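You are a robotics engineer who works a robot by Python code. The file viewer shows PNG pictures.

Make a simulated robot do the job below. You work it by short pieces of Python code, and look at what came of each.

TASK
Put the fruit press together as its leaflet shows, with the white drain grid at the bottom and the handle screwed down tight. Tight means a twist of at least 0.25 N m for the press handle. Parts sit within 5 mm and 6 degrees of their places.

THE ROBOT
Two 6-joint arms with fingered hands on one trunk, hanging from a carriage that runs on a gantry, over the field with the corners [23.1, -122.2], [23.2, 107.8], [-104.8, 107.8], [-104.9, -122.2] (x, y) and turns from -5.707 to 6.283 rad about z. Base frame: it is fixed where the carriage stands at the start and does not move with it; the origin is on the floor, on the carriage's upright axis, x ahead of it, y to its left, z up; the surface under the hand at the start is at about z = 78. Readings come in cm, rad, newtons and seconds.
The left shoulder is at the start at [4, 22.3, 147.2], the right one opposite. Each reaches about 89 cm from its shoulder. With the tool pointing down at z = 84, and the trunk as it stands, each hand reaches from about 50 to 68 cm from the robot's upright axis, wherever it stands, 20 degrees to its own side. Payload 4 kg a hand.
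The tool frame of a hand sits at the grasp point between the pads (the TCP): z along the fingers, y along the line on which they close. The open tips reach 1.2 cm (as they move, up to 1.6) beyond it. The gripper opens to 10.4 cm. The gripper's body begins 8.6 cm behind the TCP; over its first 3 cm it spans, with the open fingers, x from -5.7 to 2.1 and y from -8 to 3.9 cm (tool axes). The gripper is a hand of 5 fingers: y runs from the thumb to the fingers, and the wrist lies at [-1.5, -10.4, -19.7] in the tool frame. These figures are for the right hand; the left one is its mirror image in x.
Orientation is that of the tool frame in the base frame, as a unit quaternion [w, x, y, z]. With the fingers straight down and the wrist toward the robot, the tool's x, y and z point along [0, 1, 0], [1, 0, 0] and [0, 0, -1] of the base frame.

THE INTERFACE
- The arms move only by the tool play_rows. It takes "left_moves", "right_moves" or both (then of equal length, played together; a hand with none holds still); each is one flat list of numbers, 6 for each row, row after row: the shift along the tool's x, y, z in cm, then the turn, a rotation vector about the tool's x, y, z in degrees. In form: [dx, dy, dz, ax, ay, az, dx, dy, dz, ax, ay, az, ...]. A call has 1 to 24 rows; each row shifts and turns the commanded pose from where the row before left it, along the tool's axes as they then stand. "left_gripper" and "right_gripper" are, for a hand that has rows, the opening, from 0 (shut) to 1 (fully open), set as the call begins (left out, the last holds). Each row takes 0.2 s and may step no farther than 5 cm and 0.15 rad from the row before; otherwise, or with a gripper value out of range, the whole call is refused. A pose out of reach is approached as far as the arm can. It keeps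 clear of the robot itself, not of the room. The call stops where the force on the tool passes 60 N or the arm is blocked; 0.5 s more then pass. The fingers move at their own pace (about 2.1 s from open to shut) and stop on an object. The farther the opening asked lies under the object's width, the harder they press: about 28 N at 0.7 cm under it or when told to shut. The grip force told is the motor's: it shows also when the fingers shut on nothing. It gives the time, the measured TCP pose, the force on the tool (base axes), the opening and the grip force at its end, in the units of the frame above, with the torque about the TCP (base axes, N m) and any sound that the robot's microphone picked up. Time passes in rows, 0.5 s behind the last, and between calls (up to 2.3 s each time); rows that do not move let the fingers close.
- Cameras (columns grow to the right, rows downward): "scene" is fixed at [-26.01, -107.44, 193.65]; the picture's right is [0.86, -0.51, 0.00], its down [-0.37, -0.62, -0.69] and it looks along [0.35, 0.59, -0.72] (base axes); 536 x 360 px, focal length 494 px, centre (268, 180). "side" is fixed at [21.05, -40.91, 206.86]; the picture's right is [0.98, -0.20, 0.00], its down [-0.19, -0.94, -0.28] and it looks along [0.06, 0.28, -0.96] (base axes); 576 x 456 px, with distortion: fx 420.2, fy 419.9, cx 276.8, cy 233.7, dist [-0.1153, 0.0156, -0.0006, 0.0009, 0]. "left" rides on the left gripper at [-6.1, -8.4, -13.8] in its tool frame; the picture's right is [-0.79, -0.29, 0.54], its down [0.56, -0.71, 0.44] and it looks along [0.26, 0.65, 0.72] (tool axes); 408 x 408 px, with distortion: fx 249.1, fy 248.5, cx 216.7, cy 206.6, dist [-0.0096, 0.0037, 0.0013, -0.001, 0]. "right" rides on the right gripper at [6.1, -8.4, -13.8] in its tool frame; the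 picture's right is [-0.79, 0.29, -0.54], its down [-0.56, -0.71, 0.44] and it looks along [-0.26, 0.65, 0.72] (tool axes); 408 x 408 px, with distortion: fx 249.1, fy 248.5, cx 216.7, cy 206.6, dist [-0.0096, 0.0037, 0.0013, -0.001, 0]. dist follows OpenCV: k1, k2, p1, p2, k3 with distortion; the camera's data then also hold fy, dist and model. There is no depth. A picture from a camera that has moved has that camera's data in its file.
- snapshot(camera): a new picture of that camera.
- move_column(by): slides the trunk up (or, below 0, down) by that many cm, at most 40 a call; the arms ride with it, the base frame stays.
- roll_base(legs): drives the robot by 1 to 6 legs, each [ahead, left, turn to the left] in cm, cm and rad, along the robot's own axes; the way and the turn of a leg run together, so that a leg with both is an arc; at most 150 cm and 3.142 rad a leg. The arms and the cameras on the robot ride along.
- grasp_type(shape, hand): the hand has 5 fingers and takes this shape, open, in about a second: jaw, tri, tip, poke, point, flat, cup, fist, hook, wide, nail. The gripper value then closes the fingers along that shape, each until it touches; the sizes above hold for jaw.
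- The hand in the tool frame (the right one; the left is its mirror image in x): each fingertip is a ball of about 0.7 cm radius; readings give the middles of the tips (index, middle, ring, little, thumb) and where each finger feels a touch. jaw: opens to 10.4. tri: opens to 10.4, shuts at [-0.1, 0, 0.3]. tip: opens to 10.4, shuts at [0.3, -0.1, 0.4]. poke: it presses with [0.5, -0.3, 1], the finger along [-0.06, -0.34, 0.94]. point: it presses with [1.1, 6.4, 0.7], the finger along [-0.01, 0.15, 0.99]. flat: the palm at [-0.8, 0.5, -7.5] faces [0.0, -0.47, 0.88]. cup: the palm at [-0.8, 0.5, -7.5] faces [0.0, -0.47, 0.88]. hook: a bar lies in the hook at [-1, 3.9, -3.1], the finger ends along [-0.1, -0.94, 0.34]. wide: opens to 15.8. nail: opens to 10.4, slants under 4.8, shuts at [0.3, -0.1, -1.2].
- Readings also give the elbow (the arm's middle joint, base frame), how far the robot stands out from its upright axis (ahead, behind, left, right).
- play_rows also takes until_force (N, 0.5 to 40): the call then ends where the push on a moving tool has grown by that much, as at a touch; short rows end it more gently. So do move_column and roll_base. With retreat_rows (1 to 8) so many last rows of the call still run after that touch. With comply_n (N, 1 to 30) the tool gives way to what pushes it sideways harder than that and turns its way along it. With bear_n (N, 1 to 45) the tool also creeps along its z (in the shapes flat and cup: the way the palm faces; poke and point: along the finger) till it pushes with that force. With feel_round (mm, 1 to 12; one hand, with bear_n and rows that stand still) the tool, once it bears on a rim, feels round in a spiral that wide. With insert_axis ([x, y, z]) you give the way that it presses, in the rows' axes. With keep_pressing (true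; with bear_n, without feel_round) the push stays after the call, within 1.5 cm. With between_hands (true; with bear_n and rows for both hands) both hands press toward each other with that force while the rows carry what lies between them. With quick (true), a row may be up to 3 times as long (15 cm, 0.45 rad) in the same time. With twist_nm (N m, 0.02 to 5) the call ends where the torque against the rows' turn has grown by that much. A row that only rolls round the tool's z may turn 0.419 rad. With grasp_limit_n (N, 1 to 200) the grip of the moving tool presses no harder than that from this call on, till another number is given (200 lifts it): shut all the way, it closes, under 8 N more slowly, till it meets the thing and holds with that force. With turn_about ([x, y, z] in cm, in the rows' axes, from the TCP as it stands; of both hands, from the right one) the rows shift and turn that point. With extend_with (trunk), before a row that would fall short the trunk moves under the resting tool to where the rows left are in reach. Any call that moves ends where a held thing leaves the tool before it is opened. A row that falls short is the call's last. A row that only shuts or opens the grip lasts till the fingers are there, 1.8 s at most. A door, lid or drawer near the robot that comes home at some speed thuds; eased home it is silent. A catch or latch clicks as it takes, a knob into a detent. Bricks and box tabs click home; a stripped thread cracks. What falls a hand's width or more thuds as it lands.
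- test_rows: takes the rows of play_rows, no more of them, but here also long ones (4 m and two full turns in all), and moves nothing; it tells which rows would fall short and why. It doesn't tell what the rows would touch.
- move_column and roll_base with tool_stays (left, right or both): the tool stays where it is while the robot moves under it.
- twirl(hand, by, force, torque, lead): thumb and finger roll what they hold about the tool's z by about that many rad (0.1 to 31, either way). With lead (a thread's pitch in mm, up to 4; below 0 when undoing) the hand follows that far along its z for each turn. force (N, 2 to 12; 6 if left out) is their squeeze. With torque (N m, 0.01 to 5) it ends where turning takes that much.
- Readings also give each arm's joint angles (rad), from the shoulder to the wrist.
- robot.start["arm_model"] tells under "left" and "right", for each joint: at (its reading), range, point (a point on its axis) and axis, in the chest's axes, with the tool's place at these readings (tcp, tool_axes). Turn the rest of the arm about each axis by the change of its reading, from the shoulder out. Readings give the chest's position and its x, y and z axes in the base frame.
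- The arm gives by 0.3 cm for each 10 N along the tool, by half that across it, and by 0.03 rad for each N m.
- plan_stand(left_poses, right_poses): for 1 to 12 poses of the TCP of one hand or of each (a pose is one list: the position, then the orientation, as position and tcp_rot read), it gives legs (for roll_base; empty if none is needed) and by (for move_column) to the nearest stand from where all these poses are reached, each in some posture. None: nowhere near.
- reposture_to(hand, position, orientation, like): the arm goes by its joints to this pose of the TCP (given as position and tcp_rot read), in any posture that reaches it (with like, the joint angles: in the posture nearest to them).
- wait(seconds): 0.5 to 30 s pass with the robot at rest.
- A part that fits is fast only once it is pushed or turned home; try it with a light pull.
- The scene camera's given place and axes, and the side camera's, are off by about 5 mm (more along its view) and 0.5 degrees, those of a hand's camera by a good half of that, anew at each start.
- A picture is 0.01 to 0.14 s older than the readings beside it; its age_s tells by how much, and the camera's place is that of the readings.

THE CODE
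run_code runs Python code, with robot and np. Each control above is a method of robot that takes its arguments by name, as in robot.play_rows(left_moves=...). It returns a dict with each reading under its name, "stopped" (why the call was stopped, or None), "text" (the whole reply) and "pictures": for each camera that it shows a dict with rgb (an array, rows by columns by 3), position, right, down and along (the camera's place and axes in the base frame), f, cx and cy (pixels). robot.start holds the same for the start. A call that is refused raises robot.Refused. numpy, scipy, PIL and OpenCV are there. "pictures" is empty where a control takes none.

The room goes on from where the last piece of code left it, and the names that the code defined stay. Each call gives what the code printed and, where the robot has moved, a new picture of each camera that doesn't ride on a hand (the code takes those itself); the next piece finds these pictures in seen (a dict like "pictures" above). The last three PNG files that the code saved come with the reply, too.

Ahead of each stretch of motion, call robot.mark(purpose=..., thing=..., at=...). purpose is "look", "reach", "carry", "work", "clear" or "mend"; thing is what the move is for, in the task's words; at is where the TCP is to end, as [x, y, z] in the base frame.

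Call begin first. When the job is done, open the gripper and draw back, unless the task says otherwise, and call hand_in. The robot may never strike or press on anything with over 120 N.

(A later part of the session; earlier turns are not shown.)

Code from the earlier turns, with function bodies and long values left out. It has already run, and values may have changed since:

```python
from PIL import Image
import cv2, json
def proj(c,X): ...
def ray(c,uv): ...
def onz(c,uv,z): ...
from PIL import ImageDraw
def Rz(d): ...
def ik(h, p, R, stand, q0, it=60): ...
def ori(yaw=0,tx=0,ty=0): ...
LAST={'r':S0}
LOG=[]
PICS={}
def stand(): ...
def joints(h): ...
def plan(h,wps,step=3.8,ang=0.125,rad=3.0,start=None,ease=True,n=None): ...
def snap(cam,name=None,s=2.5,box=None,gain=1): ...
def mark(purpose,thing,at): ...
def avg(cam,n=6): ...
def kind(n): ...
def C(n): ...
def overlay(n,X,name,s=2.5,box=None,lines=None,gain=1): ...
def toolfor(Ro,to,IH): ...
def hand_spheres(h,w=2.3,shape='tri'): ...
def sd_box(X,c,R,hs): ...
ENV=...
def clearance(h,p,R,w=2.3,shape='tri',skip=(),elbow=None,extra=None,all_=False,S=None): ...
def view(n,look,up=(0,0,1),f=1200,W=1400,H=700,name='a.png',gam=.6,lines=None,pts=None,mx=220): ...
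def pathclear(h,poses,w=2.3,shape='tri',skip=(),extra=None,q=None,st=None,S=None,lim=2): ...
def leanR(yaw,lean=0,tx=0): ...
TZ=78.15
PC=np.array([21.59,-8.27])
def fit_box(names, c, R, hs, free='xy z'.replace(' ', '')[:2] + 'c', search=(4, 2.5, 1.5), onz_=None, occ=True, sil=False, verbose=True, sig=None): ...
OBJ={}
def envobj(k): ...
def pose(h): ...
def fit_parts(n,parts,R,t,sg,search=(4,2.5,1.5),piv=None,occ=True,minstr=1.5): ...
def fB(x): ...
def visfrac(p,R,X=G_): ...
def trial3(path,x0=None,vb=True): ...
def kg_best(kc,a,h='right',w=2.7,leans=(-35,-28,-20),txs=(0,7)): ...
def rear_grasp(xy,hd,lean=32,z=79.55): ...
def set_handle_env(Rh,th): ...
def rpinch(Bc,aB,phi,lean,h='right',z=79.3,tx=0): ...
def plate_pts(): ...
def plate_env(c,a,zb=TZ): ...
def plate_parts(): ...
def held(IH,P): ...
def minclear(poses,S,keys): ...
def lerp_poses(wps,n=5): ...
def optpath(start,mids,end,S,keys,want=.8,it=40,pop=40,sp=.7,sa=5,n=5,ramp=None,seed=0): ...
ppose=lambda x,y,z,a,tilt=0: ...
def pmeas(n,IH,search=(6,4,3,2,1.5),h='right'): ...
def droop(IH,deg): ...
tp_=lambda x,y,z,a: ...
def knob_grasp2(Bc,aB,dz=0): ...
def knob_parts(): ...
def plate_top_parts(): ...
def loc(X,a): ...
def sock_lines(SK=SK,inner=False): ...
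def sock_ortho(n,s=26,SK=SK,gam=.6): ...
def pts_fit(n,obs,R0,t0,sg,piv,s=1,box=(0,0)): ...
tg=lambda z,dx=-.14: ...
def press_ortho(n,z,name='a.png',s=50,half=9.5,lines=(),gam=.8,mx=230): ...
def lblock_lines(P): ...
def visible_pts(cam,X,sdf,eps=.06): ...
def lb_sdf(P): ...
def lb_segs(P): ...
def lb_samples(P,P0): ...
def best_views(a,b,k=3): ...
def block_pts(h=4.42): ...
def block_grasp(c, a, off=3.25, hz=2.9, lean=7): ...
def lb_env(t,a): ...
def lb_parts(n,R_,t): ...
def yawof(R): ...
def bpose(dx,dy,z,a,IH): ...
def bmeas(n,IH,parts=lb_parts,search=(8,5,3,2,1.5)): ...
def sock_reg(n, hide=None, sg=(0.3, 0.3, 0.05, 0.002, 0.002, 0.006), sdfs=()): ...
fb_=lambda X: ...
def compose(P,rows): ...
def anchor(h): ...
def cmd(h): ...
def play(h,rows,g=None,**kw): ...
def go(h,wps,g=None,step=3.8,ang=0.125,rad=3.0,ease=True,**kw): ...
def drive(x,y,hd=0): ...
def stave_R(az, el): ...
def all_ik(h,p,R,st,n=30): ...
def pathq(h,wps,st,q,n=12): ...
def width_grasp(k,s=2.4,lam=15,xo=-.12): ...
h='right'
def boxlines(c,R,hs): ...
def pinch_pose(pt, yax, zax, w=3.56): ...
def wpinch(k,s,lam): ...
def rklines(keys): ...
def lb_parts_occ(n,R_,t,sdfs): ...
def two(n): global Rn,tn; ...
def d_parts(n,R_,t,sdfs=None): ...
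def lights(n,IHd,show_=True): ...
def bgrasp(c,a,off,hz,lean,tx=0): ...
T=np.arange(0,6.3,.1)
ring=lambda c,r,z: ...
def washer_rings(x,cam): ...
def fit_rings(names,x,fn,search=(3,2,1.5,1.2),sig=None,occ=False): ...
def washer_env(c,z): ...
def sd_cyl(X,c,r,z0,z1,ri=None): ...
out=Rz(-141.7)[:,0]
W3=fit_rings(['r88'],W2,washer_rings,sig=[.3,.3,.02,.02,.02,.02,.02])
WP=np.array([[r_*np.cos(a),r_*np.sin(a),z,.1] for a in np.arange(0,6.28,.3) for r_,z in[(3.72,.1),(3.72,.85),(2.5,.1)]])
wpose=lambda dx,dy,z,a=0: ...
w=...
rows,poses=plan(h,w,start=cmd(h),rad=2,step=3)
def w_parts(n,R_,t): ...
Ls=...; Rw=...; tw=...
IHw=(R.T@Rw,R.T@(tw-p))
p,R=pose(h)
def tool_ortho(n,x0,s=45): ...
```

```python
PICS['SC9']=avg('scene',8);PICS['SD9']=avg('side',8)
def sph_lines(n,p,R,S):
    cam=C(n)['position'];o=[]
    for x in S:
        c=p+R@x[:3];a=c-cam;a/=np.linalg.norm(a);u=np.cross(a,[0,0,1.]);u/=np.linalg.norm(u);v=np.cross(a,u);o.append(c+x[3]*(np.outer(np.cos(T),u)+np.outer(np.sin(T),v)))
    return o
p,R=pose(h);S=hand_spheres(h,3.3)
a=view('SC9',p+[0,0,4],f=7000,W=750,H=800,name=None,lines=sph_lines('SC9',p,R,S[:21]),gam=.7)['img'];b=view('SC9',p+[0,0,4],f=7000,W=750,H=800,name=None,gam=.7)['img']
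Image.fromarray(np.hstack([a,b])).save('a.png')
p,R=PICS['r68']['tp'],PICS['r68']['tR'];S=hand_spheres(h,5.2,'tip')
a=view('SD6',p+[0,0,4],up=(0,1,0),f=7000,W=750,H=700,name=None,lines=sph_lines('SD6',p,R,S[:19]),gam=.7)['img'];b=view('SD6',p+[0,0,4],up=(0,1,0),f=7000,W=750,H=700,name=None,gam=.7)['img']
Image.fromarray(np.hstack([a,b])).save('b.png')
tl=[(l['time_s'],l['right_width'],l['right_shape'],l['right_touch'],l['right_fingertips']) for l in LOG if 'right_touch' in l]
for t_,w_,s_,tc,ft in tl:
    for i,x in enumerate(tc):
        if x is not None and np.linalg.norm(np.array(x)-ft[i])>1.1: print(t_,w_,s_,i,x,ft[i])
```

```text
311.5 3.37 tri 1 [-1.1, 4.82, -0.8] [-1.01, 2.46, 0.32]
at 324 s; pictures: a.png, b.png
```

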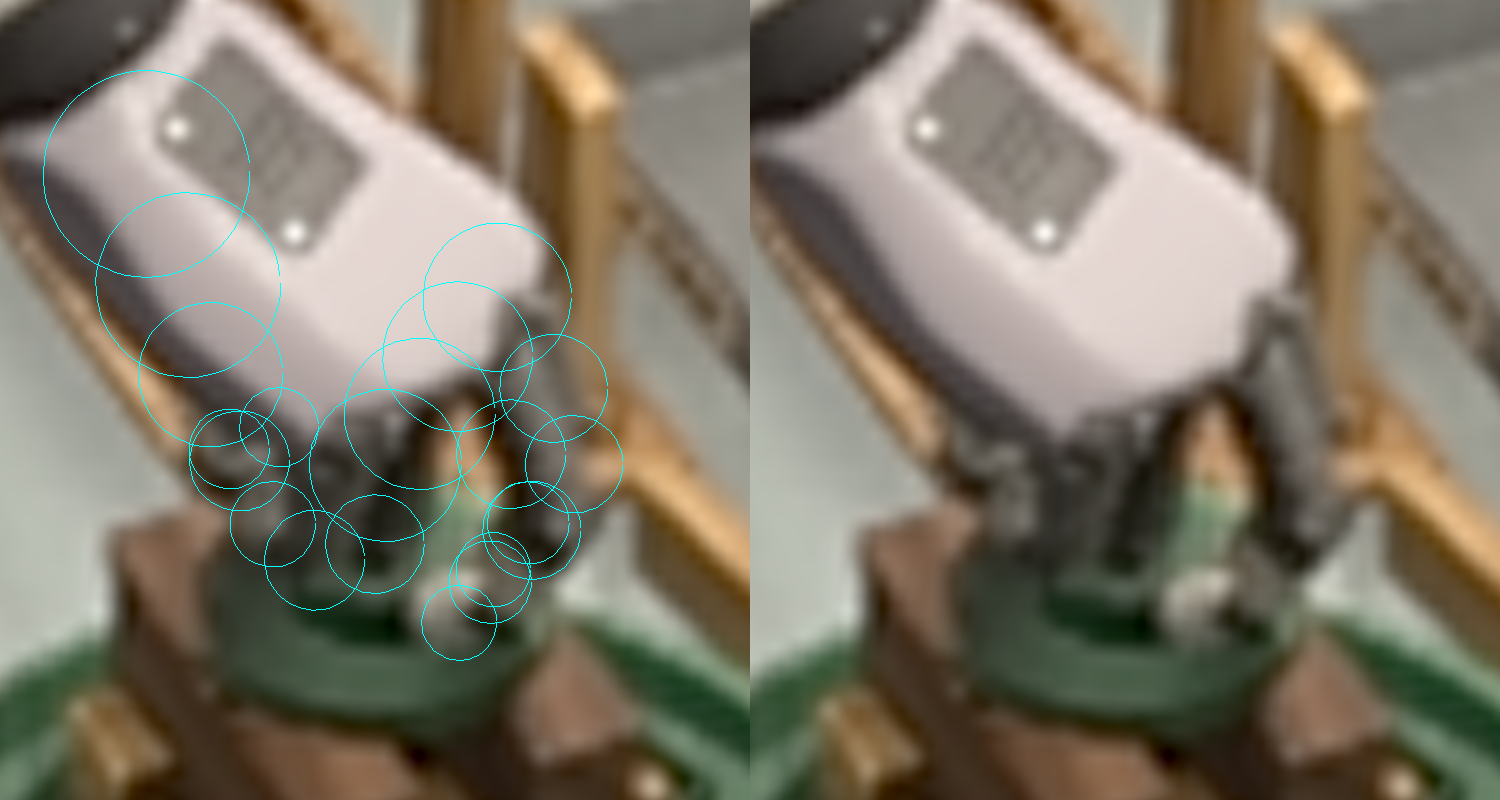

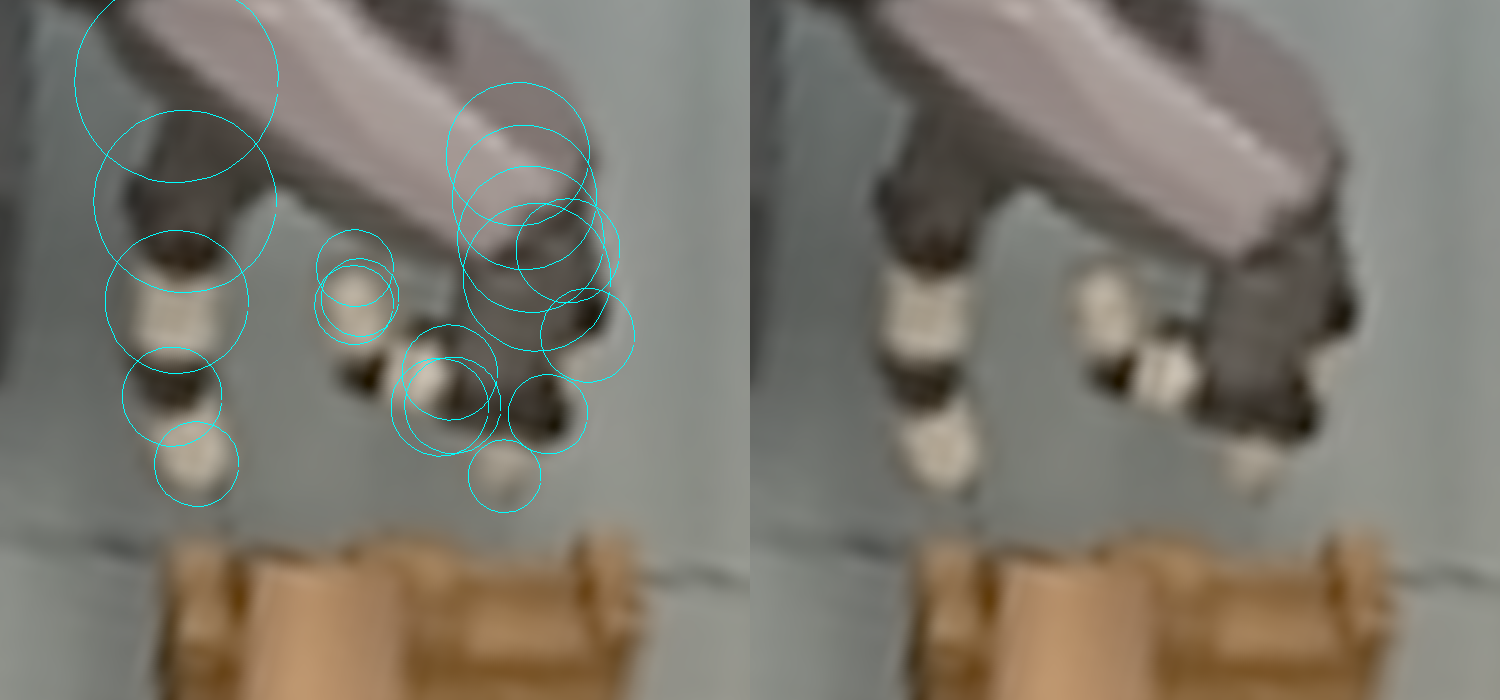

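```python
def hand_spheres(h,w=2.3,shape='tri'):
    y=w/2+.72;S=[];k=max(0,3.4-w)*.1
    S+=[(.65+.04*w,y,.4,.76),(.85,y+1.1,-.8+k,.85),(1.,y*.6+3.15,-3+k,1.0),(1.05,y*.3+3.2,-5,1.1)]
    if shape!='tip': S+=[(-1,y,.4,.76),(-1,y+1.55,-.55+k,.85),(-1,y*.6+3.8,-2.8+k,1.),(-1,y*.3+3.5,-5,1.1),(-1,y*.8+2.7,-1.7+k,.85)]
    if shape=='jaw': S+=[(-2.7,y,0,.76),(-2.9,y+1.3,-1,.85),(-3.1,y*.6+3.5,-3.1,1.),(-4.8,y,-1.3,.8),(-4.9,y*.6+2.6,-4,1.)]
    else: S+=[(-2.6,-.7,-5.7,.8),(-4.2,-1,-6.4,.8),(-2.9,1.9,-3.1,1.),(-2.8,-.1,-3.9,.85),(-4.6,1.3,-4.1,1.),(-4.4,-.5,-4.8,.8),(-3,2.6,-5,1.1)]
    if shape=='tip': S+=[(-1,-.5,-5.2,.8),(-1,2.6,-2.7,1.),(-1,.2,-3.4,.85),(-1,3,-5,1.1)]
    S+=[(x,2.6,-7.3,1.5) for x in(.9,-1,-2.8,-4.4)]
    S+=[(0,-y,.3,.84),(0,-y-.6,-1.3,.95),(0,-y*.6-2.2,-3.6,1.25),(0,-y*.3-3.3,-6,1.8),(0,-4.8,-8.8,2.1)]
    S+=[(x,yy,zz,2.) for x in(.1,-1.8,-3.7) for yy,zz in((1,-9.6),(-1.5,-11),(-4,-12),(-6,-12.5))]
    S+=[(-1.5,-7.1,-15.3,4.),(-1.5,-10.4,-19.7,5.),(6.1,-8.8,-14.3,2.),(3,-8.5,-15,1.5)]
    S=np.array(S,float)
    if h=='left': S[:,0]*=-1
    return S
ENV['washer']=washer_env(PC,94.91)
HSa=np.array([1.78,.57,5.5])
def sock_xy(a): return PC+7.9*Rz(a)[:2,0]
def lying_frame(k,theta):
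    # stave frame (x width, y thickness, z toward the top end) for a lying stave whose top end points to theta
    c=OBJ[k][0];d=Rz(theta)[:,0];side=Rz(theta)[:,1];up=np.array([0,0,1.])
    return (c,np.c_[up,np.cross(d,up),d]) if k[0]=='E' else (c,np.c_[side,np.cross(d,side),d])
def lying_grasp(k,theta,opt,lam,s,dz=0,frame=None):
    c,Rs=frame or lying_frame(k,theta);d=Rs[:,2];up=np.array([0,0,1.]);l=np.radians(lam)
    z=-up*np.cos(l)-d*np.sin(l);x=(d*np.cos(l)-up*np.sin(l))*(1 if opt=='A' else -1);y=np.cross(z,x);pt=c+d*s+up*dz
    if k[0]=='F': g=pinch_pose(pt,y,z)
    else: R=np.c_[x,y,z];g=(pt-R@[-.05,-.08,.38],R)
    return g,(g[1].T@Rs,g[1].T@(c-g[0]))
def place_pose(a,flip,zfoot,IH,dr=0): return toolfor(Rz(a+90+180*flip),np.r_[PC+(7.9+dr)*Rz(a)[:2,0],zfoot+5.5],IH)
hy=lambda R:np.degrees(np.arctan2(R[1,1],R[0,1]))
for k,ths in(('F2',(9.2,189.2)),('F1',(122.5,302.5)),('E2',(132.9,312.9)),('E1',(96.9,276.9))):
    for th in ths:
        for opt,lams in(('A',(45,55)),('B',(25,35,45))):
            for lam in lams:
                F=k[0]=='F';g,I_=lying_grasp(k,th,opt,lam,4.4 if F else 4.2,.2 if F else 0)
                if abs(hy(g[1]))>135: continue
                print(k,th,opt,lam,'yaw %.0f'%hy(g[1]),clearance(h,*g,w=4.9 if F else 2.6,shape='tip' if F else 'tri',all_=1.2))
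```

```text
F2 9.2 A 45 yaw -85 {'table': (-0.08, 19), 'F2': (0.47, 19), 'rack': (0.07, 1), 'rackW': (0.06, 2), 'L2': (-1.62, 36)}
F2 9.2 A 55 yaw -84 {'table': (-0.09, 19), 'F2': (0.47, 19), 'rack': (-0.09, 1), 'rackW': (-0.5, 21), 'L2': (-2.03, 36)}
F2 9.2 B 25 yaw 92 {'table': (-0.01, 19), 'F2': (0.47, 19), 'rack': (0.25, 19), 'rackW': (-0.71, 6), 'Sb': (1.0, 36)}
F2 9.2 B 35 yaw 92 {'table': (-0.0, 19), 'F2': (0.47, 19), 'rack': (-0.25, 8), 'rackW': (-1.38, 6), 'Sb': (0.15, 37), 'L2': (0.61, 32)}
F2 9.2 B 45 yaw 93 {'table': (-0.64, 8), 'F2': (0.47, 19), 'rack': (-1.36, 8), 'rackW': (-1.31, 6), 'rackE': (0.1, 18), 'Sb': (0.1, 37), 'L2': (0.03, 32)}
F2 189.2 A 45 yaw 95 {'table': (-0.08, 19), 'E2': (-0.05, 1), 'F2': (0.47, 19)}
F2 189.2 A 55 yaw 96 {'table': (-0.09, 19), 'E2': (-0.0, 0), 'F2': (0.47, 19)}
F2 189.2 B 25 yaw -88 {'table': (-0.01, 19), 'E2': (-0.08, 19), 'F2': (0.47, 19)}
F2 189.2 B 35 yaw -88 {'table': (-0.0, 19), 'E2': (-0.07, 19), 'F2': (0.47, 19)}
F2 189.2 B 45 yaw -87 {'table': (-0.64, 8), 'E2': (-0.06, 19), 'F2': (0.47, 19)}
F1 122.5 A 45 yaw 28 {'table': (-0.08, 19), 'tray': (-1.55, 22), 'rim': (-0.91, 23), 'sockets': (-0.79, 23), 'foot0': (0.93, 19), 'Sd': (1.11, 2), 'E1': (-0.79, 0), 'F1': (0.47, 19), 'plateB': (1.15, 36), 'LN': (0.95, 35), 'DE': (0.29, 35), 'DW': (0.39, 37)}
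F1 122.5 A 55 yaw 29 {'table': (-0.09, 19), 'tray': (-2.33, 23), 'rim': (-1.68, 27), 'sockets': (-0.79, 36), 'foot0': (0.93, 19), 'Sd': (0.92, 2), 'E1': (-0.9, 3), 'F1': (0.47, 19), 'plateB': (1.12, 36)}
F1 302.5 B 25 yaw 25 {'table': (-0.01, 19), 'F1': (0.47, 19)}
F1 302.5 B 35 yaw 26 {'table': (-0.0, 19), 'leaflet': (-0.0, 33), 'F1': (0.47, 19)}
F1 302.5 B 45 yaw 26 {'table': (-0.64, 8), 'leaflet': (-1.38, 33), 'F1': (0.47, 19)}
E2 132.9 A 45 yaw 43 {'table': (0.46, 0), 'E2': (0.52, 20)}
E2 132.9 A 55 yaw 43 {'table': (0.37, 0), 'E2': (0.52, 20)}
E2 312.9 B 25 yaw 43 {'table': (0.62, 4), 'E2': (0.52, 20), 'F2': (-0.02, 20)}
E2 312.9 B 35 yaw 43 {'table': (0.48, 4), 'E2': (0.52, 20), 'F2': (-0.03, 20)}
E2 312.9 B 45 yaw 43 {'table': (0.35, 4), 'E2': (0.52, 20), 'F2': (-0.41, 13)}
E1 96.9 A 45 yaw 7 {'table': (0.46, 0), 'E1': (0.52, 20), 'rack': (0.81, 1), 'scrap': (-0.12, 2), 'Sa': (-2.46, 25)}
E1 96.9 A 55 yaw 7 {'table': (0.37, 0), 'E1': (0.52, 20), 'rack': (0.65, 1), 'scrap': (-0.09, 2), 'Sb': (0.22, 25), 'Sa': (-2.46, 29)}
E1 276.9 B 25 yaw 7 {'table': (0.62, 4), 'tray': (0.38, 23), 'rim': (-0.33, 23), 'Se': (-1.39, 6), 'E1': (0.52, 20), 'F1': (-0.11, 20), 'DE': (-0.56, 38), 'washer': (0.18, 38)}
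E1 276.9 B 35 yaw 7 {'table': (0.48, 4), 'tray': (-0.07, 23), 'rim': (-0.43, 23), 'Se': (-1.04, 6), 'E1': (0.52, 20), 'F1': (-0.11, 20), 'LS': (1.12, 38), 'DE': (-0.5, 38)}
E1 276.9 B 45 yaw 7 {'table': (0.35, 4), 'tray': (-0.41, 23), 'rim': (-1.16, 24), 'leg0': (0.91, 23), 'Se': (-0.79, 2), 'E1': (0.52, 20), 'F1': (-0.41, 13)}
at 324 s; pictures: none, as the robot has not moved
```

```python
def stave_env(a,z=84.3): return lambda X:sd_box(X,np.r_[sock_xy(a),z+5.5],Rz(a+90),HSa)
def stand_grasp(k,yaw_hint,dep=.85,tx=0,lean=0):
    c,R,hs=OBJ[k];a=np.degrees(np.arctan2(R[1,0],R[0,0]))+90;a=(a-yaw_hint+90)%180-90+yaw_hint
    Rt=leanR(a,lean,tx);pt=c+R[:,2]*(5.5-dep);g=(pt-Rt@[-.1,-.08,.38],Rt);return g,(Rt.T@R,Rt.T@(c-g[0]))
def place_for(a,yaw,zfoot,IH,dr=0):
    o=[place_pose(a,f,zfoot,IH,dr) for f in(0,1)];return min(o,key=lambda P:abs((hy(P[1])-yaw+180)%360-180))
JOB=[('F1',lying_grasp('F1',302.5,'B',30,4.4,.22),90,0),('E2',lying_grasp('E2',132.9,'A',50,4.2),18,18),('F2',lying_grasp('F2',189.2,'B',35,4.4,.22),162,72),
 ('L2',stand_grasp('L2',0),54,54),('Sb',stand_grasp('Sb',0,tx=-10),126,-54),('Sa',stand_grasp('Sa',0),342,-18),('E1',lying_grasp('E1',96.9,'A',45,3.9),270,-90),('Sd',stand_grasp('Sd',66),306,-54),('Se',stand_grasp('Se',0,tx=-10),234,54),('Sc',stand_grasp('Sc',-60,tx=-10),198,18)]
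E0=dict(ENV);PP={}
for k,(g,I_),a,yw in JOB:
    F=k[0]=='F';sh='tip' if F else 'tri'
    print(k,'pick yaw %.0f'%hy(g[1]),clearance(h,*g,w=4.9 if F else 2.6,shape=sh,all_=1.5,skip=(k,'table')));ENV.pop(k)
    for zf in(85.5,84.3):
        t=place_for(a,yw,zf,I_);print('   ',a,zf,'yaw %.0f'%hy(t[1]),clearance(h,*t,w=3.2 if F else .5,shape=sh,all_=1.2),clearance(h,*t,w=4.6 if F else 2.2,shape=sh,all_=1.2))
    ENV['s%d'%a]=stave_env(a);PP[k]=(g,place_for(a,yw,85.5,I_))
ENV.clear();ENV.update(E0)
def ikgood(P,st,q0=None):
    best=None
    for q6 in([-1.5,0,1.5] if q0 is None else [None]):
        q,e,m,el=ik(h,*P,st,np.array([0,.4,0,1.5,0,-1,q6]) if q0 is None else q0,40)
        if e<.1:
            sc=min(m,q[1]+.22,1.35-q[1],q[3]-.45,-q[5]-.1)
            if best is None or sc>best[0]: best=(sc,q)
    return best or(-1,None)
XS=np.arange(-55,-4,7);YS=np.arange(85,-16,-10);MAP={}
import time;t0=time.time()
for k in PP:
    for j in(0,1): MAP[k,j]=np.array([[ikgood(PP[k][j],(x,y,141.1,-.5))[0] for x in XS] for y in YS])
print(time.time()-t0)
ch=lambda v:'#' if v>.4 else('+' if v>.2 else('.' if v>.05 else ' '))
print('     '+'  '.join('%-17s'%k for k in PP),XS)
for i,y in enumerate(YS): print('%4d '%y+'  '.join(''.join(ch(v) for v in MAP[k,0][i])+'|'+''.join(ch(v) for v in MAP[k,1][i]) for k in PP))
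```

```text
F1 pick yaw 25 {'leaflet': (0.73, 32)}
    90 85.5 yaw -3 {} {}
    90 84.3 yaw -3 {} {}
E2 pick yaw 43 {}
    18 85.5 yaw 18 {} {'DE': (1.16, 20), 'washer': (1.01, 21)}
    18 84.3 yaw 18 {'washer': (1.07, 22)} {'DE': (0.81, 21), 'washer': (0.71, 22)}
F2 pick yaw -88 {}
    162 85.5 yaw 69 {} {}
    162 84.3 yaw 69 {} {}
L2 pick yaw 0 {}
    54 85.5 yaw 54 {'DE': (0.17, 20)} {'DE': (-0.05, 20)}
    54 84.3 yaw 54 {'DE': (-0.21, 20)} {'DE': (-0.92, 20), 'washer': (0.82, 21)}
Sb pick yaw 0 {}
    126 85.5 yaw -54 {'DW': (0.42, 0), 'washer': (1.08, 5)} {'DW': (0.27, 0), 'washer': (0.67, 5)}
    126 84.3 yaw -54 {'DW': (-0.25, 5), 'washer': (0.55, 8)} {'DW': (-0.61, 0), 'washer': (0.06, 5)}
Sa pick yaw 0 {}
    342 85.5 yaw -18 {} {}
    342 84.3 yaw -18 {} {'DE': (0.9, 21), 'washer': (0.82, 21)}
E1 pick yaw 7 {'Sd': (1.05, 4), 'rack': (1.03, 1), 'scrap': (-0.15, 2)}
    270 85.5 yaw -90 {'DW': (0.81, 21)} {'DE': (0.85, 20), 'DW': (0.32, 21), 'washer': (0.93, 21)}
    270 84.3 yaw -90 {'DW': (0.35, 21), 'washer': (0.95, 22)} {'DE': (0.85, 20), 'DW': (-0.49, 21), 'washer': (0.53, 22)}
Sd pick yaw 66 {}
    306 85.5 yaw -54 {'DE': (0.09, 20)} {'DE': (-0.05, 20)}
    306 84.3 yaw -54 {'DE': (-0.36, 20)} {'DE': (-1.06, 20), 'washer': (0.82, 21)}
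Se pick yaw -16 {}
    234 85.5 yaw 54 {'DW': (0.45, 0), 'washer': (1.08, 5)} {'DW': (0.3, 4), 'washer': (0.67, 5)}
    234 84.3 yaw 54 {'DW': (-0.26, 5), 'washer': (0.55, 8)} {'DW': (-0.48, 4), 'washer': (0.06, 5)}
Sc pick yaw -59 {}
    198 85.5 yaw 18 {'washer': (1.08, 5)} {'DW': (1.16, 4), 'washer': (0.67, 5)}
    198 84.3 yaw 18 {'DW': (0.38, 5), 'washer': (0.55, 8)} {'DW': (0.11, 5), 'washer': (0.06, 5)}
35.87120771408081
     F1                 E2                 F2                 L2                 Sb                 Sa                 E1                 Sd                 Se                 Sc                [-55 -48 -41 -34 -27 -20 -13  -6]
  85         |      .+   ...  .+|             +##+.|              .###|                +#|     ++          .|                  |                  |                  |              ++. |        
  75         |    ++#+    ..  .+|            .####+|              ####|               ##+|   .#+          ##|                  |                  |                  |            +###+ |        
  65         |   ####+         .|            ++++++|              ++++|       +      ####|  +##+         ###|      +.        ..|     . .          |      +.         #|           +####+ |      ..
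  55         |  +#####          |            .     |  #+              |     #+      .+###| .####+       ####|    +#+         ++|   +#+           +|    +#+         ##|       .   #####+.|   #.   
  45         |  ++++++          |      #+          | ##+              |    ##+      .....| +####++      ++++|   +###        .++|  +###          +#|   +###        ###|    ++    .+++++++| .##.   
  35         |  ...             |    .##+          |###+              |   ####.          | +......      ... |  .#####       ...| .####+.        ##|   #####       +++|   ##.    ..      |.###+   
  25        .|                  |    ####          |####+.            |  ++##++          |                  |  ++++#+          | +++++#+       +++|  ++++++      ....|  ###+            |#####+  
  15        #|                  |   #####          |.......           |  ......          |                  |  ...             | ...           ...|  ...             | ####++           |+++++.. 
   5       ++|                  |   +++++          |                  |                  |                  |                  |                  |                  | +++++.           |.       
  -5       ..|                  |                  |                  |                  |                  |                  |                  |                  | ..               |        
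 -15         |                  |                  |                  |                  |                  |                  |                  |                  |                  |
at 324 s; pictures: none, as the robot has not moved
```

```python
XS=np.arange(-55,15,7);YS=np.arange(105,-16,-10)
def rmap(P,hd=-.5): return np.array([[ikgood(P,(x,y,141.1,hd))[0] for x in XS] for y in YS])
def pm(items):
    Ms=[rmap(P) for n,P in items];print('     '+'|'.join('%-10s'%n[:10] for n,P in items))
    for i,y in enumerate(YS): print('%4d '%y+'|'.join(''.join(ch(v) for v in M[i]) for M in Ms))
J={k:(g,I_) for k,(g,I_),a,yw in JOB};print(XS)
pm([('F1 pick',J['F1'][0])]+[('F1>%d'%a,place_for(a,a-90,85.5,J['F1'][1])) for a in(18,54,90)]+[('E2 pick',J['E2'][0])]+[('E2>%d/%d'%(a,y_),place_for(a,y_,85.5,J['E2'][1])) for a,y_ in((18,18),(90,90),(90,-90),(162,-18))]+[('F2 pick',J['F2'][0])]+[('F2>%d'%a,place_for(a,a-90,85.5,J['F2'][1])) for a in(54,90,126,162)])
```

```text
[-55 -48 -41 -34 -27 -20 -13  -6   1   8]
     F1 pick   |F1>18     |F1>54     |F1>90     |E2 pick   |E2>18/18  |E2>90/90  |E2>90/-90 |E2>162/-18|F2 pick   |F2>54     |F2>90     |F2>126    |F2>162    
 105           |          |          |          |    .     |          |          |          |          |          |          |          |          |          
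  95           |          |          |          |  +.   ...|          |          |          |          |    .....+|          |          |          |          
  85           |          |        +#|      .++.| ...  .+..|          |          |     ..  .|          |   +##+...|       .#+|       .. |          |          
  75           |         .|      +###|    ++#+. |  ..  .+..|          |          |    #+.   |          |  .####+ .|      +##+|    ++#+  |   ++ .   |          
  65           |        ++|     +####|   ####+. |       .  |          |          |  .###.   |          |  ++++++. |     +####|   ####+  | ... .    |          
  55           |       +..|    .#####|  +#####+ |          |        ..|         .|  ####+   |   ++.    |  .       |    .#####|  +#####. | .+. +.   |  #+      
  45           |      ..  |    ++++++|  +++++++.|          |      #+. |         +| ++####+. | .##.     |          |    ++++++|  +++++#+.|.++++++   | ##+      
  35          #|      .   |    ..    |  ...    .|          |    .##+  |         +| ........ |.###+     |          |    ..    |  ...    .|.++++++.  |###+      
  25        .##|          |          |          |          |    ####. |          |          |#####+.   |          |          |          |..     .  |####+.    
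  15        ###|          |          |          |          |   #####+.|          |          |++++++..  |          |          |          |          |.......   
   5       ++++|          |          |          |          |   ++++++.|          |          |.         |          |          |          |          |          
  -5       ... |          |          |          |          |          |          |          |          |          |          |          |          |          
 -15           |          |          |          |          |          |          |          |          |          |          |          |          |
at 324 s; pictures: none, as the robot has not moved
```

```python
JOB=[('F1',lying_grasp('F1',302.5,'B',30,4.4,.22),90,0),('F2',lying_grasp('F2',189.2,'B',35,4.75,.22),162,72),('E2',lying_grasp('E2',312.9,'B',45,4.1),18,18),
 ('Sb',stand_grasp('Sb',0,tx=-10),126,-54),('L2',stand_grasp('L2',0,tx=6),54,54),('Sa',stand_grasp('Sa',0),342,-18),('E1',lying_grasp('E1',96.9,'A',45,3.9),270,-90),('Sd',stand_grasp('Sd',66,tx=6),306,-54),('Se',stand_grasp('Se',0,tx=-10),234,54),('Sc',stand_grasp('Sc',-60,tx=-10),198,18)]
E0=dict(ENV);PP={}
for k,(g,I_),a,yw in JOB:
    F=k[0]=='F';sh='tip' if F else 'tri'
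    print(k,'pick yaw %.0f'%hy(g[1]),clearance(h,*g,w=4.5 if F else 2.6,shape=sh,all_=1.5,skip=(k,'table')));ENV.pop(k)
    for zf in(85.5,84.3):
        t=place_for(a,yw,zf,I_);print('   ',a,zf,'yaw %.0f'%hy(t[1]),clearance(h,*t,w=3.2 if F else .5,shape=sh,all_=1.),clearance(h,*t,w=4.6 if F else 2.2,shape=sh,all_=1.))
    ENV['s%d'%a]=stave_env(a);PP[k]=(g,place_for(a,yw,86.5,I_))
ENV.clear();ENV.update(E0)
XS=np.arange(-55,15,7);YS=np.arange(85,-6,-10)
ks=list(PP)
pm([(k+(' pick',' place')[j],PP[k][j]) for k in ks[:5] for j in(0,1)]);pm([(k+(' pick',' place')[j],PP[k][j]) for k in ks[5:] for j in(0,1)])
```

```text
F1 pick yaw 25 {'leaflet': (0.73, 32)}
    90 85.5 yaw -3 {} {}
    90 84.3 yaw -3 {} {}
F2 pick yaw -88 {'E2': (0.35, 19)}
    162 85.5 yaw 69 {} {}
    162 84.3 yaw 69 {} {}
E2 pick yaw 43 {}
    18 85.5 yaw 18 {} {'DE': (0.72, 21), 'washer': (0.97, 21)}
    18 84.3 yaw 18 {'DE': (0.5, 22)} {'DE': (0.08, 21), 'washer': (0.62, 22)}
Sb pick yaw 0 {}
    126 85.5 yaw -54 {'DW': (0.42, 0)} {'DW': (0.27, 0), 'washer': (0.67, 5)}
    126 84.3 yaw -54 {'DW': (-0.25, 5), 'washer': (0.55, 8)} {'DW': (-0.61, 0), 'washer': (0.06, 5)}
L2 pick yaw 0 {}
    54 85.5 yaw 54 {'DE': (0.25, 20)} {'DE': (0.13, 20)}
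    54 84.3 yaw 54 {'DE': (-0.2, 20)} {'DE': (-0.91, 20)}
Sa pick yaw 0 {}
    342 85.5 yaw -18 {} {}
    342 84.3 yaw -18 {} {'DE': (0.9, 21), 'washer': (0.82, 21)}
E1 pick yaw 7 {'Sd': (1.05, 4), 'rack': (1.03, 1), 'scrap': (-0.15, 2)}
    270 85.5 yaw -90 {'DW': (0.81, 21)} {'DE': (0.85, 20), 'DW': (0.32, 21), 'washer': (0.93, 21)}
    270 84.3 yaw -90 {'DW': (0.35, 21), 'washer': (0.95, 22)} {'DE': (0.85, 20), 'DW': (-0.49, 21), 'washer': (0.53, 22)}
Sd pick yaw 66 {}
    306 85.5 yaw -54 {'DE': (0.17, 20)} {'DE': (0.13, 20)}
    306 84.3 yaw -54 {'DE': (-0.34, 20)} {'DE': (-1.05, 20)}
Se pick yaw -16 {}
    234 85.5 yaw 54 {'DW': (0.45, 0)} {'DW': (0.3, 4), 'washer': (0.67, 5)}
    234 84.3 yaw 54 {'DW': (-0.26, 5), 'washer': (0.55, 8)} {'DW': (-0.48, 4), 'washer': (0.06, 5)}
Sc pick yaw -59 {}
    198 85.5 yaw 18 {} {'washer': (0.67, 5)}
    198 84.3 yaw 18 {'DW': (0.38, 5), 'washer': (0.55, 8)} {'DW': (0.11, 5), 'washer': (0.06, 5)}
     F1 pick   |F1 place  |F2 pick   |F2 place  |E2 pick   |E2 place  |Sb pick   |Sb place  |L2 pick   |L2 place  
  85           |      .+. |   +##+ ..|          |          |          |      +#+ |     ++   |     ####+|          
  75           |    ++#+  |  .####+ .|          |       +##|     +.   |     ##+. |   +#+    |    +####+|          
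  65           |   ####+. |  ++++++. |    .     |      ####|    +++   |    ####+.|  +##+    |    ++++++|      +.  
  55           |  +#####+ |  .       |  #+      |     #####|   ####+  |   .+#####| +####    |    .     |     #+   
  45           |  +++++++.|          |+##+      |    ++++++|  +#####. |   .......| +####++  |          |   .##+   
  35          #|  ...    .|          |###+      |    ....  |  +++++#+.|          | +....... |          |   ####+  
  25        .##|          |          |####+.    |          |  ..      |          |          |          |  .++++.  
  15        ###|          |          |.......   |          |          |          |          |          |  ....    
   5       ++++|          |          |          |          |          |          |          |          |          
  -5       ... |          |          |          |          |          |          |          |          |          
     Sa pick   |Sa place  |E1 pick   |E1 place  |Sd pick   |Sd place  |Se pick   |Se place  |Sc pick   |Sc place  
  85        .+.|          |          |          |          |          |          |          |    ++.   |          
  75       ##+ |          |          |          |          |         .|         +|          |  +###+   |          
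  65      ####.|      +.  |      ...+|    .. .  |         #|      #.  |       #+.|          | +####+   |      .   
  55     ######|    ##+   |      ++++|   +##    |       +##|    +#+   |      ##++|       .  | #####+.  |   +.     
  45     ++++#+|   ###+   |     .++++|  ####    |      +###|   +###   |     #####|    ++    |.+++++++  | +#+      
  35     ...   |  .####+  |     ... .| +####+   |      ####|   ####+  |     +++##|   #+.    |..        |+###+     
  25           |  +++##+..|          | +++++#+. |     +++++|  +++#++..|    ......|  ###.    |          |####++    
  15           |  ...     |          | ...      |     .    |  ....    |          | ####++   |          |+++++.    
   5           |          |          |          |          |          |          | +++++.   |          |.         
  -5           |          |          |          |          |          |          | ..       |          |
at 324 s; pictures: none, as the robot has not moved
```

```python
def refit(k,names,free='xyc',occ=True,search=(2.5,1.5,1.2)):
    c,R,hs=OBJ[k];hs=np.array([{5.5:5.47,1.8:1.76,.58:.555,1.78:1.76,.57:.555,5.49:5.47}.get(round(float(x),2),x) for x in hs]);print(k,np.round(c,2),'%.1f'%yawof(R),end=' -> ')
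    return fit_box(names,c,R,hs,free=free,search=search,occ=occ)
FT={}
FT['F1']=refit('F1',['r89','r90','r67']);FT['E1']=refit('E1',['r79','r85','r86']);FT['Sd']=refit('Sd',['r79','r85','r86']);FT['Se']=refit('Se',['r79','r85','r89','r90']);FT['F2']=refit('F2',['r67','SD9']);FT['E2']=refit('E2',['r83','r84','SD9','r67'])
FT['Sa']=refit('Sa',['r77','r78','r67','r85'],free='xyabc');FT['Sb']=refit('Sb',['r77','r78','r67'],free='xyabc');FT['L2']=refit('L2',['r72','r73','r77'],free='xyabc')
for k in('Sa','Sb','L2'): print(k,FT[k][1][:,2],FT[k][0]+5.5*FT[k][1][:,2])
L=sum([boxlines(*FT[k]) for k in FT],[])
overlay('r89',None,'a.png',4,(0,100,200,260),L,1.3);overlay('r67',None,'b.png',2.5,None,L,1.3)
```

```text
F1 [38.36 -7.13 78.73] 122.5 -> c [38.48 -7.22 78.73] yaw 123.7 size [10.94  3.52  1.11] n 287 med 0.39
E1 [37.68  2.48 79.95] 96.9 -> c [37.64  2.32 79.95] yaw 97.0 size [10.94  1.11  3.52] n 234 med 0.21
Sd [41.74  3.12 83.65] -23.8 -> c [41.67  3.02 83.65] yaw -24.7 size [ 3.52  1.11 10.94] n 349 med 0.44
Se [43.86 -1.87 83.65] 74.2 -> c [43.76 -1.93 83.65] yaw 79.0 size [ 3.52  1.11 10.94] n 425 med 0.32
F2 [21.71 30.11 78.73] 9.2 -> c [21.92 29.99 78.73] yaw 9.2 size [10.94  3.52  1.11] n 251 med 0.22
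E2 [15.54 35.92 79.95] 132.9 -> c [15.58 35.81 79.95] yaw 133.5 size [10.94  1.11  3.52] n 232 med 0.17
Sa [37.26 13.2  84.7 ] 90.0 -> c [37.06 13.07 84.7 ] yaw 86.1 size [ 3.52  1.11 10.94] n 430 med 0.33
Sb [37.26 19.   84.7 ] 90.0 -> c [37.21 18.81 84.7 ] yaw 89.2 size [ 3.52  1.11 10.94] n 331 med 0.32
L2 [37.26 36.4  84.6 ] 90.0 -> c [37.25 36.29 84.6 ] yaw 89.4 size [ 3.52  1.11 10.94] n 300 med 0.37
Sa [0.02 0.   1.  ] [37.16 13.1  90.2 ]
Sb [0. 0. 1.] [37.22 18.83 90.2 ]
L2 [0.01 0.01 1.  ] [37.31 36.36 90.1 ]
at 324 s; pictures: a.png, b.png
```

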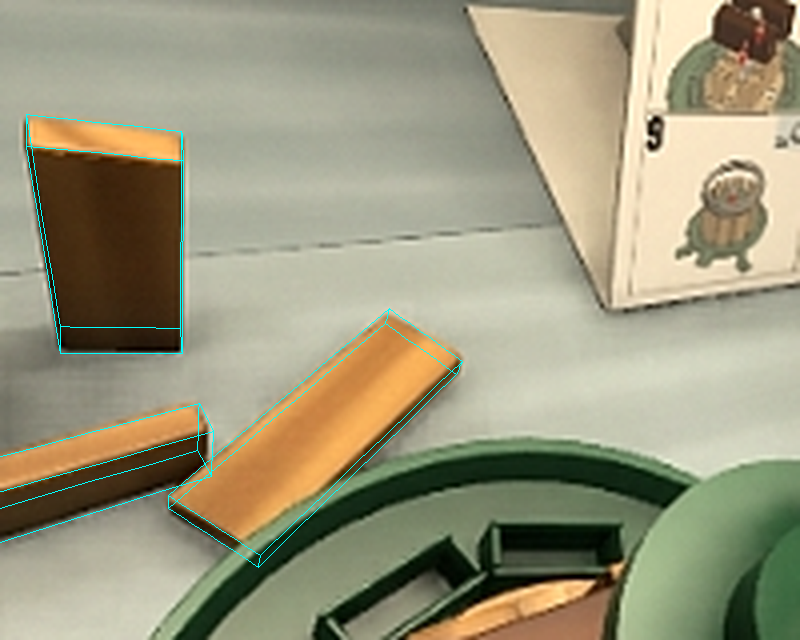

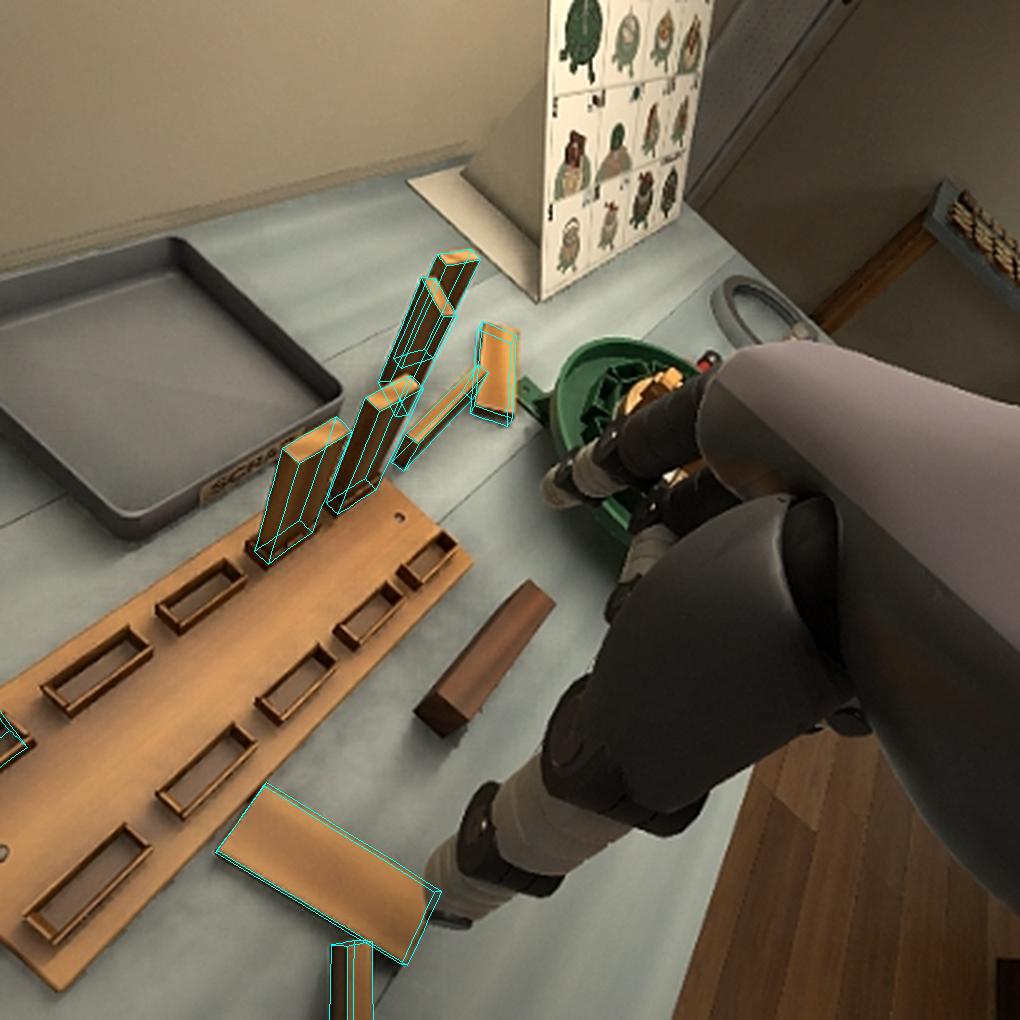

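```python
def tri(obs):
    A=np.zeros((3,3));b=np.zeros(3)
    for n,uv in obs:
        c=C(n);d=ray(c,np.array(uv,float))[0];d=d/np.linalg.norm(d);M=np.eye(3)-np.outer(d,d);A+=M;b+=M@c['position']
    return np.linalg.solve(A,b)
u=lambda x,y:(x/2.5-.5,y/2.5-.5)
print('bottom N',onz(C('r89'),np.array(u(384,442)),TZ),onz(C('r90'),np.array(u(408,410)),TZ))
print('top N',tri([('r85',u(857,176)),('sideNow',u(1002,611)) if False else ('SD6',u(1002,611)),('SC7',u(904,251))]))
print('top S',tri([('r89',u(806,104)),('SD6',u(1115,1034)),('SC7',u(1168,477))]))
for X in([42.7,-20,78.2],[49.6,-20,91.6],[47,-20,91.6],[49.6,-18,91.6]): print(X,ENV['leaflet'](np.array([X])))
OBJ['F1']=(FT['F1'][0],FT['F1'][1],OBJ['F1'][2]);envobj('F1')
for lam in(20,25,30):
    g,I_=lying_grasp('F1',303.2,'B',lam,4.4,.22);t=place_for(90,0,86.5,I_)
    print(lam,clearance(h,*g,w=4.8,shape='tip',all_=4,skip=('F1',)),ikgood(g,(1,20,141.1,-.5)),ikgood(t,(-24,67,141.1,-.5)),clearance(h,*place_for(90,0,84.3,I_),w=4.6,shape='tip',all_=4))
```

```text
bottom N [ 42.16 -21.09  78.15] [ 42.17 -20.75  78.15]
top N [ 56.93 -20.5  104.66]
top S [ 56.76 -62.36 104.69]
[42.7, -20, 78.2] [0.6]
[49.6, -20, 91.6] [0.6]
[47, -20, 91.6] [1.96]
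[49.6, -18, 91.6] [2.6]
20 {'table': (0.01, 19), 'leaflet': (2.01, 32), 'foot0': (2.4, 19)} (np.float64(0.5956851212043105), array([-0.03,  0.38,  0.  ,  1.43,  1.02, -1.06, -0.62])) (np.float64(0.549034026350293), array([-0.03,  0.56,  0.  ,  1.15, -1.15, -0.65,  0.7 ])) {'DE': (2.3, 0), 'DW': (2.1, 19)}
25 {'table': (0.01, 19), 'leaflet': (1.29, 32), 'foot0': (2.41, 19)} (np.float64(0.6143800914433173), array([ 0.02,  0.39,  0.  ,  1.34,  1.12, -1.11, -0.64])) (np.float64(0.5401892420505828), array([-0.04,  0.58,  0.  ,  1.2 , -0.97, -0.64,  0.6 ])) {'DE': (2.31, 0), 'DW': (2.11, 19)}
30 {'table': (0.01, 19), 'leaflet': (0.59, 33), 'foot0': (2.41, 19)} (np.float64(0.6274464213523633), array([ 0.07,  0.41,  0.  ,  1.25,  1.2 , -1.16, -0.66])) (np.float64(0.5427053795092597), array([-0.05,  0.6 ,  0.  ,  1.26, -0.79, -0.64,  0.51])) {'DE': (2.31, 0), 'DW': (2.11, 19)}
at 324 s; pictures: none, as the robot has not moved
```

```python
def flat_grasp(k,theta,opt,lam,s,dz=.2,frame=None):
    c,Rs=frame or lying_frame(k,theta);d=Rs[:,2];up=np.array([0,0,1.]);l=np.radians(lam)
    z=-up*np.cos(l)-d*np.sin(l);x=(d*np.cos(l)-up*np.sin(l))*(1 if opt=='A' else -1);R=np.c_[x,np.cross(z,x),z];g=(c+d*s+up*dz-R@[-.05,-.08,.38],R)
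    return g,(R.T@Rs,R.T@(c-g[0]))
g1,I1=flat_grasp('F1',303.2,'B',0,3.8);g2,I2=flat_grasp('F2',189.2,'B',0,4.0)
print(clearance(h,*g1,w=4.8,all_=4,skip=('F1',)),clearance(h,*g2,w=4.5,all_=4,skip=('F2',)))
for a in(54,90,126,162): print(a,clearance(h,*place_for(a,a-90,84.3,I1),w=4.7,all_=3))
XS=np.arange(-62,15,7);YS=np.arange(85,-6,-10);print(XS)
def pm(items):
    Ms=[rmap(P) for n,P in items];print('     '+'|'.join(('%%-%ds'%len(XS))%n[:len(XS)] for n,P in items))
    for i,y in enumerate(YS): print('%4d '%y+'|'.join(''.join(ch(v) for v in M[i]) for M in Ms))
pm([('F1 pick',g1),('F2 pick',g2)]+[('F>%d'%a,place_for(a,a-90,86.5,I1)) for a in(18,54,90,126,162)])
```

```text
{'table': (-0.0, 0), 'tray': (2.33, 23), 'rim': (2.17, 23), 'foot0': (1.8, 20), 'Se': (1.99, 2), 'plateA': (3.63, 39), 'LN': (3.04, 39), 'LS': (1.95, 39), 'DE': (2.4, 39), 'washer': (2.85, 39)} {'table': (-0.0, 0), 'E2': (-0.74, 21)}
54 {'LN': (1.88, 0), 'DE': (2.42, 20)}
90 {'DE': (2.2, 0), 'DW': (2.12, 20)}
126 {'Sc': (2.3, 24), 'LN': (2.43, 20), 'DW': (2.41, 0)}
162 {'LN': (1.87, 0), 'DW': (2.11, 0)}
[-62 -55 -48 -41 -34 -27 -20 -13  -6   1   8]
     F1 pick    |F2 pick    |F>18       |F>54       |F>90       |F>126      |F>162      
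  85            |     #####+|           |          .|        .++|           |           
  75            |    +++###+|           |        .##|      +###+|      .++. |           
  65            |    .......|           |       .###|     +####+|    .+##+..|           
  55            |           |          .|       +###|    +#####+|   .+###+. |        .. 
  45          ##|           |           |       ++++|    +++++++|  .++###+. |       ... 
  35         ###|           |           |       ..  |    .......|  ++++##+. |       ..  
  25        ####|           |           |           |           |  .....+.. |           
  15       +++++|           |           |           |           |           |           
   5       ...  |           |           |           |           |           |           
  -5            |           |           |           |           |           |
at 324 s; pictures: none, as the robot has not moved
```

```python
for k in('F2','E2','E1','Sd','Se'): OBJ[k]=(FT[k][0],FT[k][1],OBJ[k][2]);envobj(k)
for lam,s,dz in[(45,4.1,.5),(38,4.1,.55),(38,3.6,.55),(45,3.2,.4),(32,4.1,.6)]:
    g,I_=lying_grasp('E2',313.5,'B',lam,s,dz);print(lam,s,dz,clearance(h,*g,w=2.5,all_=1.5,skip=('E2','table')))
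JOB=[('F1',flat_grasp('F1',303.2,'B',0,3.8),54,-36),('E2',lying_grasp('E2',313.5,'B',38,4.1,.55),18,18),('F2',flat_grasp('F2',189.2,'B',0,3.8),126,36),
 ('L2',stand_grasp('L2',0,tx=-10),90,-90),('Sb',stand_grasp('Sb',0,tx=-10),162,-18)]
E0=dict(ENV);PP={}
for k,(g,I_),a,yw in JOB:
    F=k[0]=='F'
    print(k,'pick yaw %.0f'%hy(g[1]),clearance(h,*g,w=4.7 if F else 2.6,all_=1.5,skip=(k,'table')));ENV.pop(k)
    for zf in(85.5,84.3):
        t=place_for(a,yw,zf,I_);print('   ',a,zf,'yaw %.0f'%hy(t[1]),clearance(h,*t,w=3.2 if F else .5,all_=1.),clearance(h,*t,w=4.6 if F else 2.2,all_=1.))
    ENV['s%d'%a]=stave_env(a);PP[k]=(g,place_for(a,yw,86.5,I_))
ENV.clear();ENV.update(E0)
XS=np.arange(-55,15,7)
pm([(k+(' pick',' place')[j],PP[k][j]) for k in list(PP)[1:] for j in(0,1)]+[('L2>90/90',place_for(90,90,86.5,stand_grasp('L2',0)[1]))])
```

```text
45 4.1 0.5 {'F2': (0.09, 13)}
38 4.1 0.55 {'F2': (0.53, 20)}
38 3.6 0.55 {'F2': (0.73, 20)}
45 3.2 0.4 {'F2': (-0.01, 13)}
32 4.1 0.6 {'F2': (0.59, 20)}
F1 pick yaw 33 {}
    54 85.5 yaw -36 {} {}
    54 84.3 yaw -36 {} {}
E2 pick yaw 43 {'F2': (0.53, 20)}
    18 85.5 yaw 18 {'s54': (0.42, 21)} {'DE': (0.47, 21), 's54': (0.94, 21)}
    18 84.3 yaw 18 {'DE': (0.12, 22), 's54': (0.13, 22)} {'DE': (-0.13, 21), 'washer': (0.97, 22), 's54': (0.44, 22)}
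F2 pick yaw -81 {}
    126 85.5 yaw 36 {} {}
    126 84.3 yaw 36 {} {}
L2 pick yaw 0 {}
    90 85.5 yaw -90 {} {'DE': (0.7, 0), 'DW': (0.6, 4), 'washer': (0.67, 5)}
    90 84.3 yaw -90 {'DE': (0.33, 1), 'DW': (-0.09, 5), 'washer': (0.55, 8)} {'DE': (0.28, 0), 'DW': (0.14, 4), 'washer': (0.06, 5)}
Sb pick yaw 0 {}
    162 85.5 yaw -18 {} {'washer': (0.67, 5)}
    162 84.3 yaw -18 {'DW': (0.83, 1), 'washer': (0.55, 8)} {'DW': (0.39, 5), 'washer': (0.06, 5)}
     E2 pick   |E2 place  |F2 pick   |F2 place  |L2 pick   |L2 place  |Sb pick   |Sb place  |L2>90/90  
  85          +|          |    +####+|          |    +###+ |      ++  |      +#+ |          |          
  75       +###|     .    |   .++###+|     .++. |    #####+|    .##.  |     ##+. |    +.    |          
  65      #####|    ++..  |   .......|   .+##+..|   +++++++|   .###+  |    ####+.|  +#+     |       +  
  55     +#####|   +###+  |          |  .+###+. |   .      |   ##++++ |   .+#####| ###+     |     .+   
  45     ++++++|  +#####+ |          | .++###+. |          |  .+++++++|   .......|+####     |    .++   
  35     ..    |  +++++++.|          | ++++##+. |          |  ....    |          |+####+.   |   ..+#.  
  25           |  ..      |          | .....+.. |          |          |          |+.......  |   ...+.  
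  15           |          |          |          |          |          |          |          |  ...     
   5           |          |          |          |          |          |          |          |          
  -5           |          |          |          |          |          |          |          |
at 324 s; pictures: none, as the robot has not moved
```

```python
def qtrace(poses,st,q):
    Q=[];E=0
    for P_ in poses: q,e,m,el=ik(h,*P_,st,q);Q.append(np.r_[q,m]);E=max(E,e)
    Q=np.array(Q);print('   e %.2f margin %.2f q1 %.2f..%.2f q3 %.2f..%.2f q5 %.2f..%.2f dj %.2f'%(E,Q[:,7].min(),Q[:,1].min(),Q[:,1].max(),Q[:,3].min(),Q[:,3].max(),Q[:,5].min(),Q[:,5].max(),np.abs(np.diff(Q[:,:7],axis=0)).max() if len(Q)>1 else 0));return q
def dry(legs,w=2.6,extra=None,lim=2.5,skip=(),**kw):
    # legs: lists of waypoints or ('drive',x,y); nothing moves
    P=cmd(h);st=stand();q=joints(h)
    for L in legs:
        if L[0]=='drive':
            d=np.r_[L[1]-st[0],L[2]-st[1],0];o={}
            for s in np.linspace(.05,1,20):
                P1=(P[0]+d*s,P[1]);el=ik(h,*P,st,q)[3]+d*s
                for k,(v,j) in clearance(h,*P1,w,'tri',skip,el,extra,all_=4).items(): o[k]=min(o.get(k,9),v)
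            P=(P[0]+d,P[1]);st=(L[1],L[2],st[2],st[3]);print('drive',o,'->',np.round(P[0],1))
        else:
            rows,poses=plan(h,L,start=P,**{**dict(rad=2),**kw});print(len(rows),'rows',end=' ');pathclear(h,poses,w=w,extra=extra,lim=lim,q=q,st=st,skip=skip);q=qtrace(poses,st,q);P=poses[-1]
p,R=cmd(h);g,I_=JOB[0][1];pre=(g[0]+[0,0,4.5],g[1])
wA=[(p+[0,0,5.8],R),(np.array([8.,-8,102.8]),ori(5))]
wB=[(g[0]+[0,0,12],g[1]),pre]
dry([wA,('drive',-1,29),wB],w=5.)
```

```text
11 rows clear {'spindle': (1.42, 'sph20', 'row0'), 'washer': (1.15, 'sph20', 'row0')}
   e 0.00 margin 0.33 q1 0.16..0.86 q3 1.55..2.18 q5 -1.49..-1.11 dj 0.12
drive {'spindle': 1.94} -> [ 41.1 -11.2 102.8]
8 rows clear {'Se': (1.9, 'sph2', 'row6')}
   e 0.00 margin 0.37 q1 0.52..0.83 q3 1.61..2.15 q5 -1.08..-0.96 dj 0.21
at 324 s; pictures: none, as the robot has not moved
```

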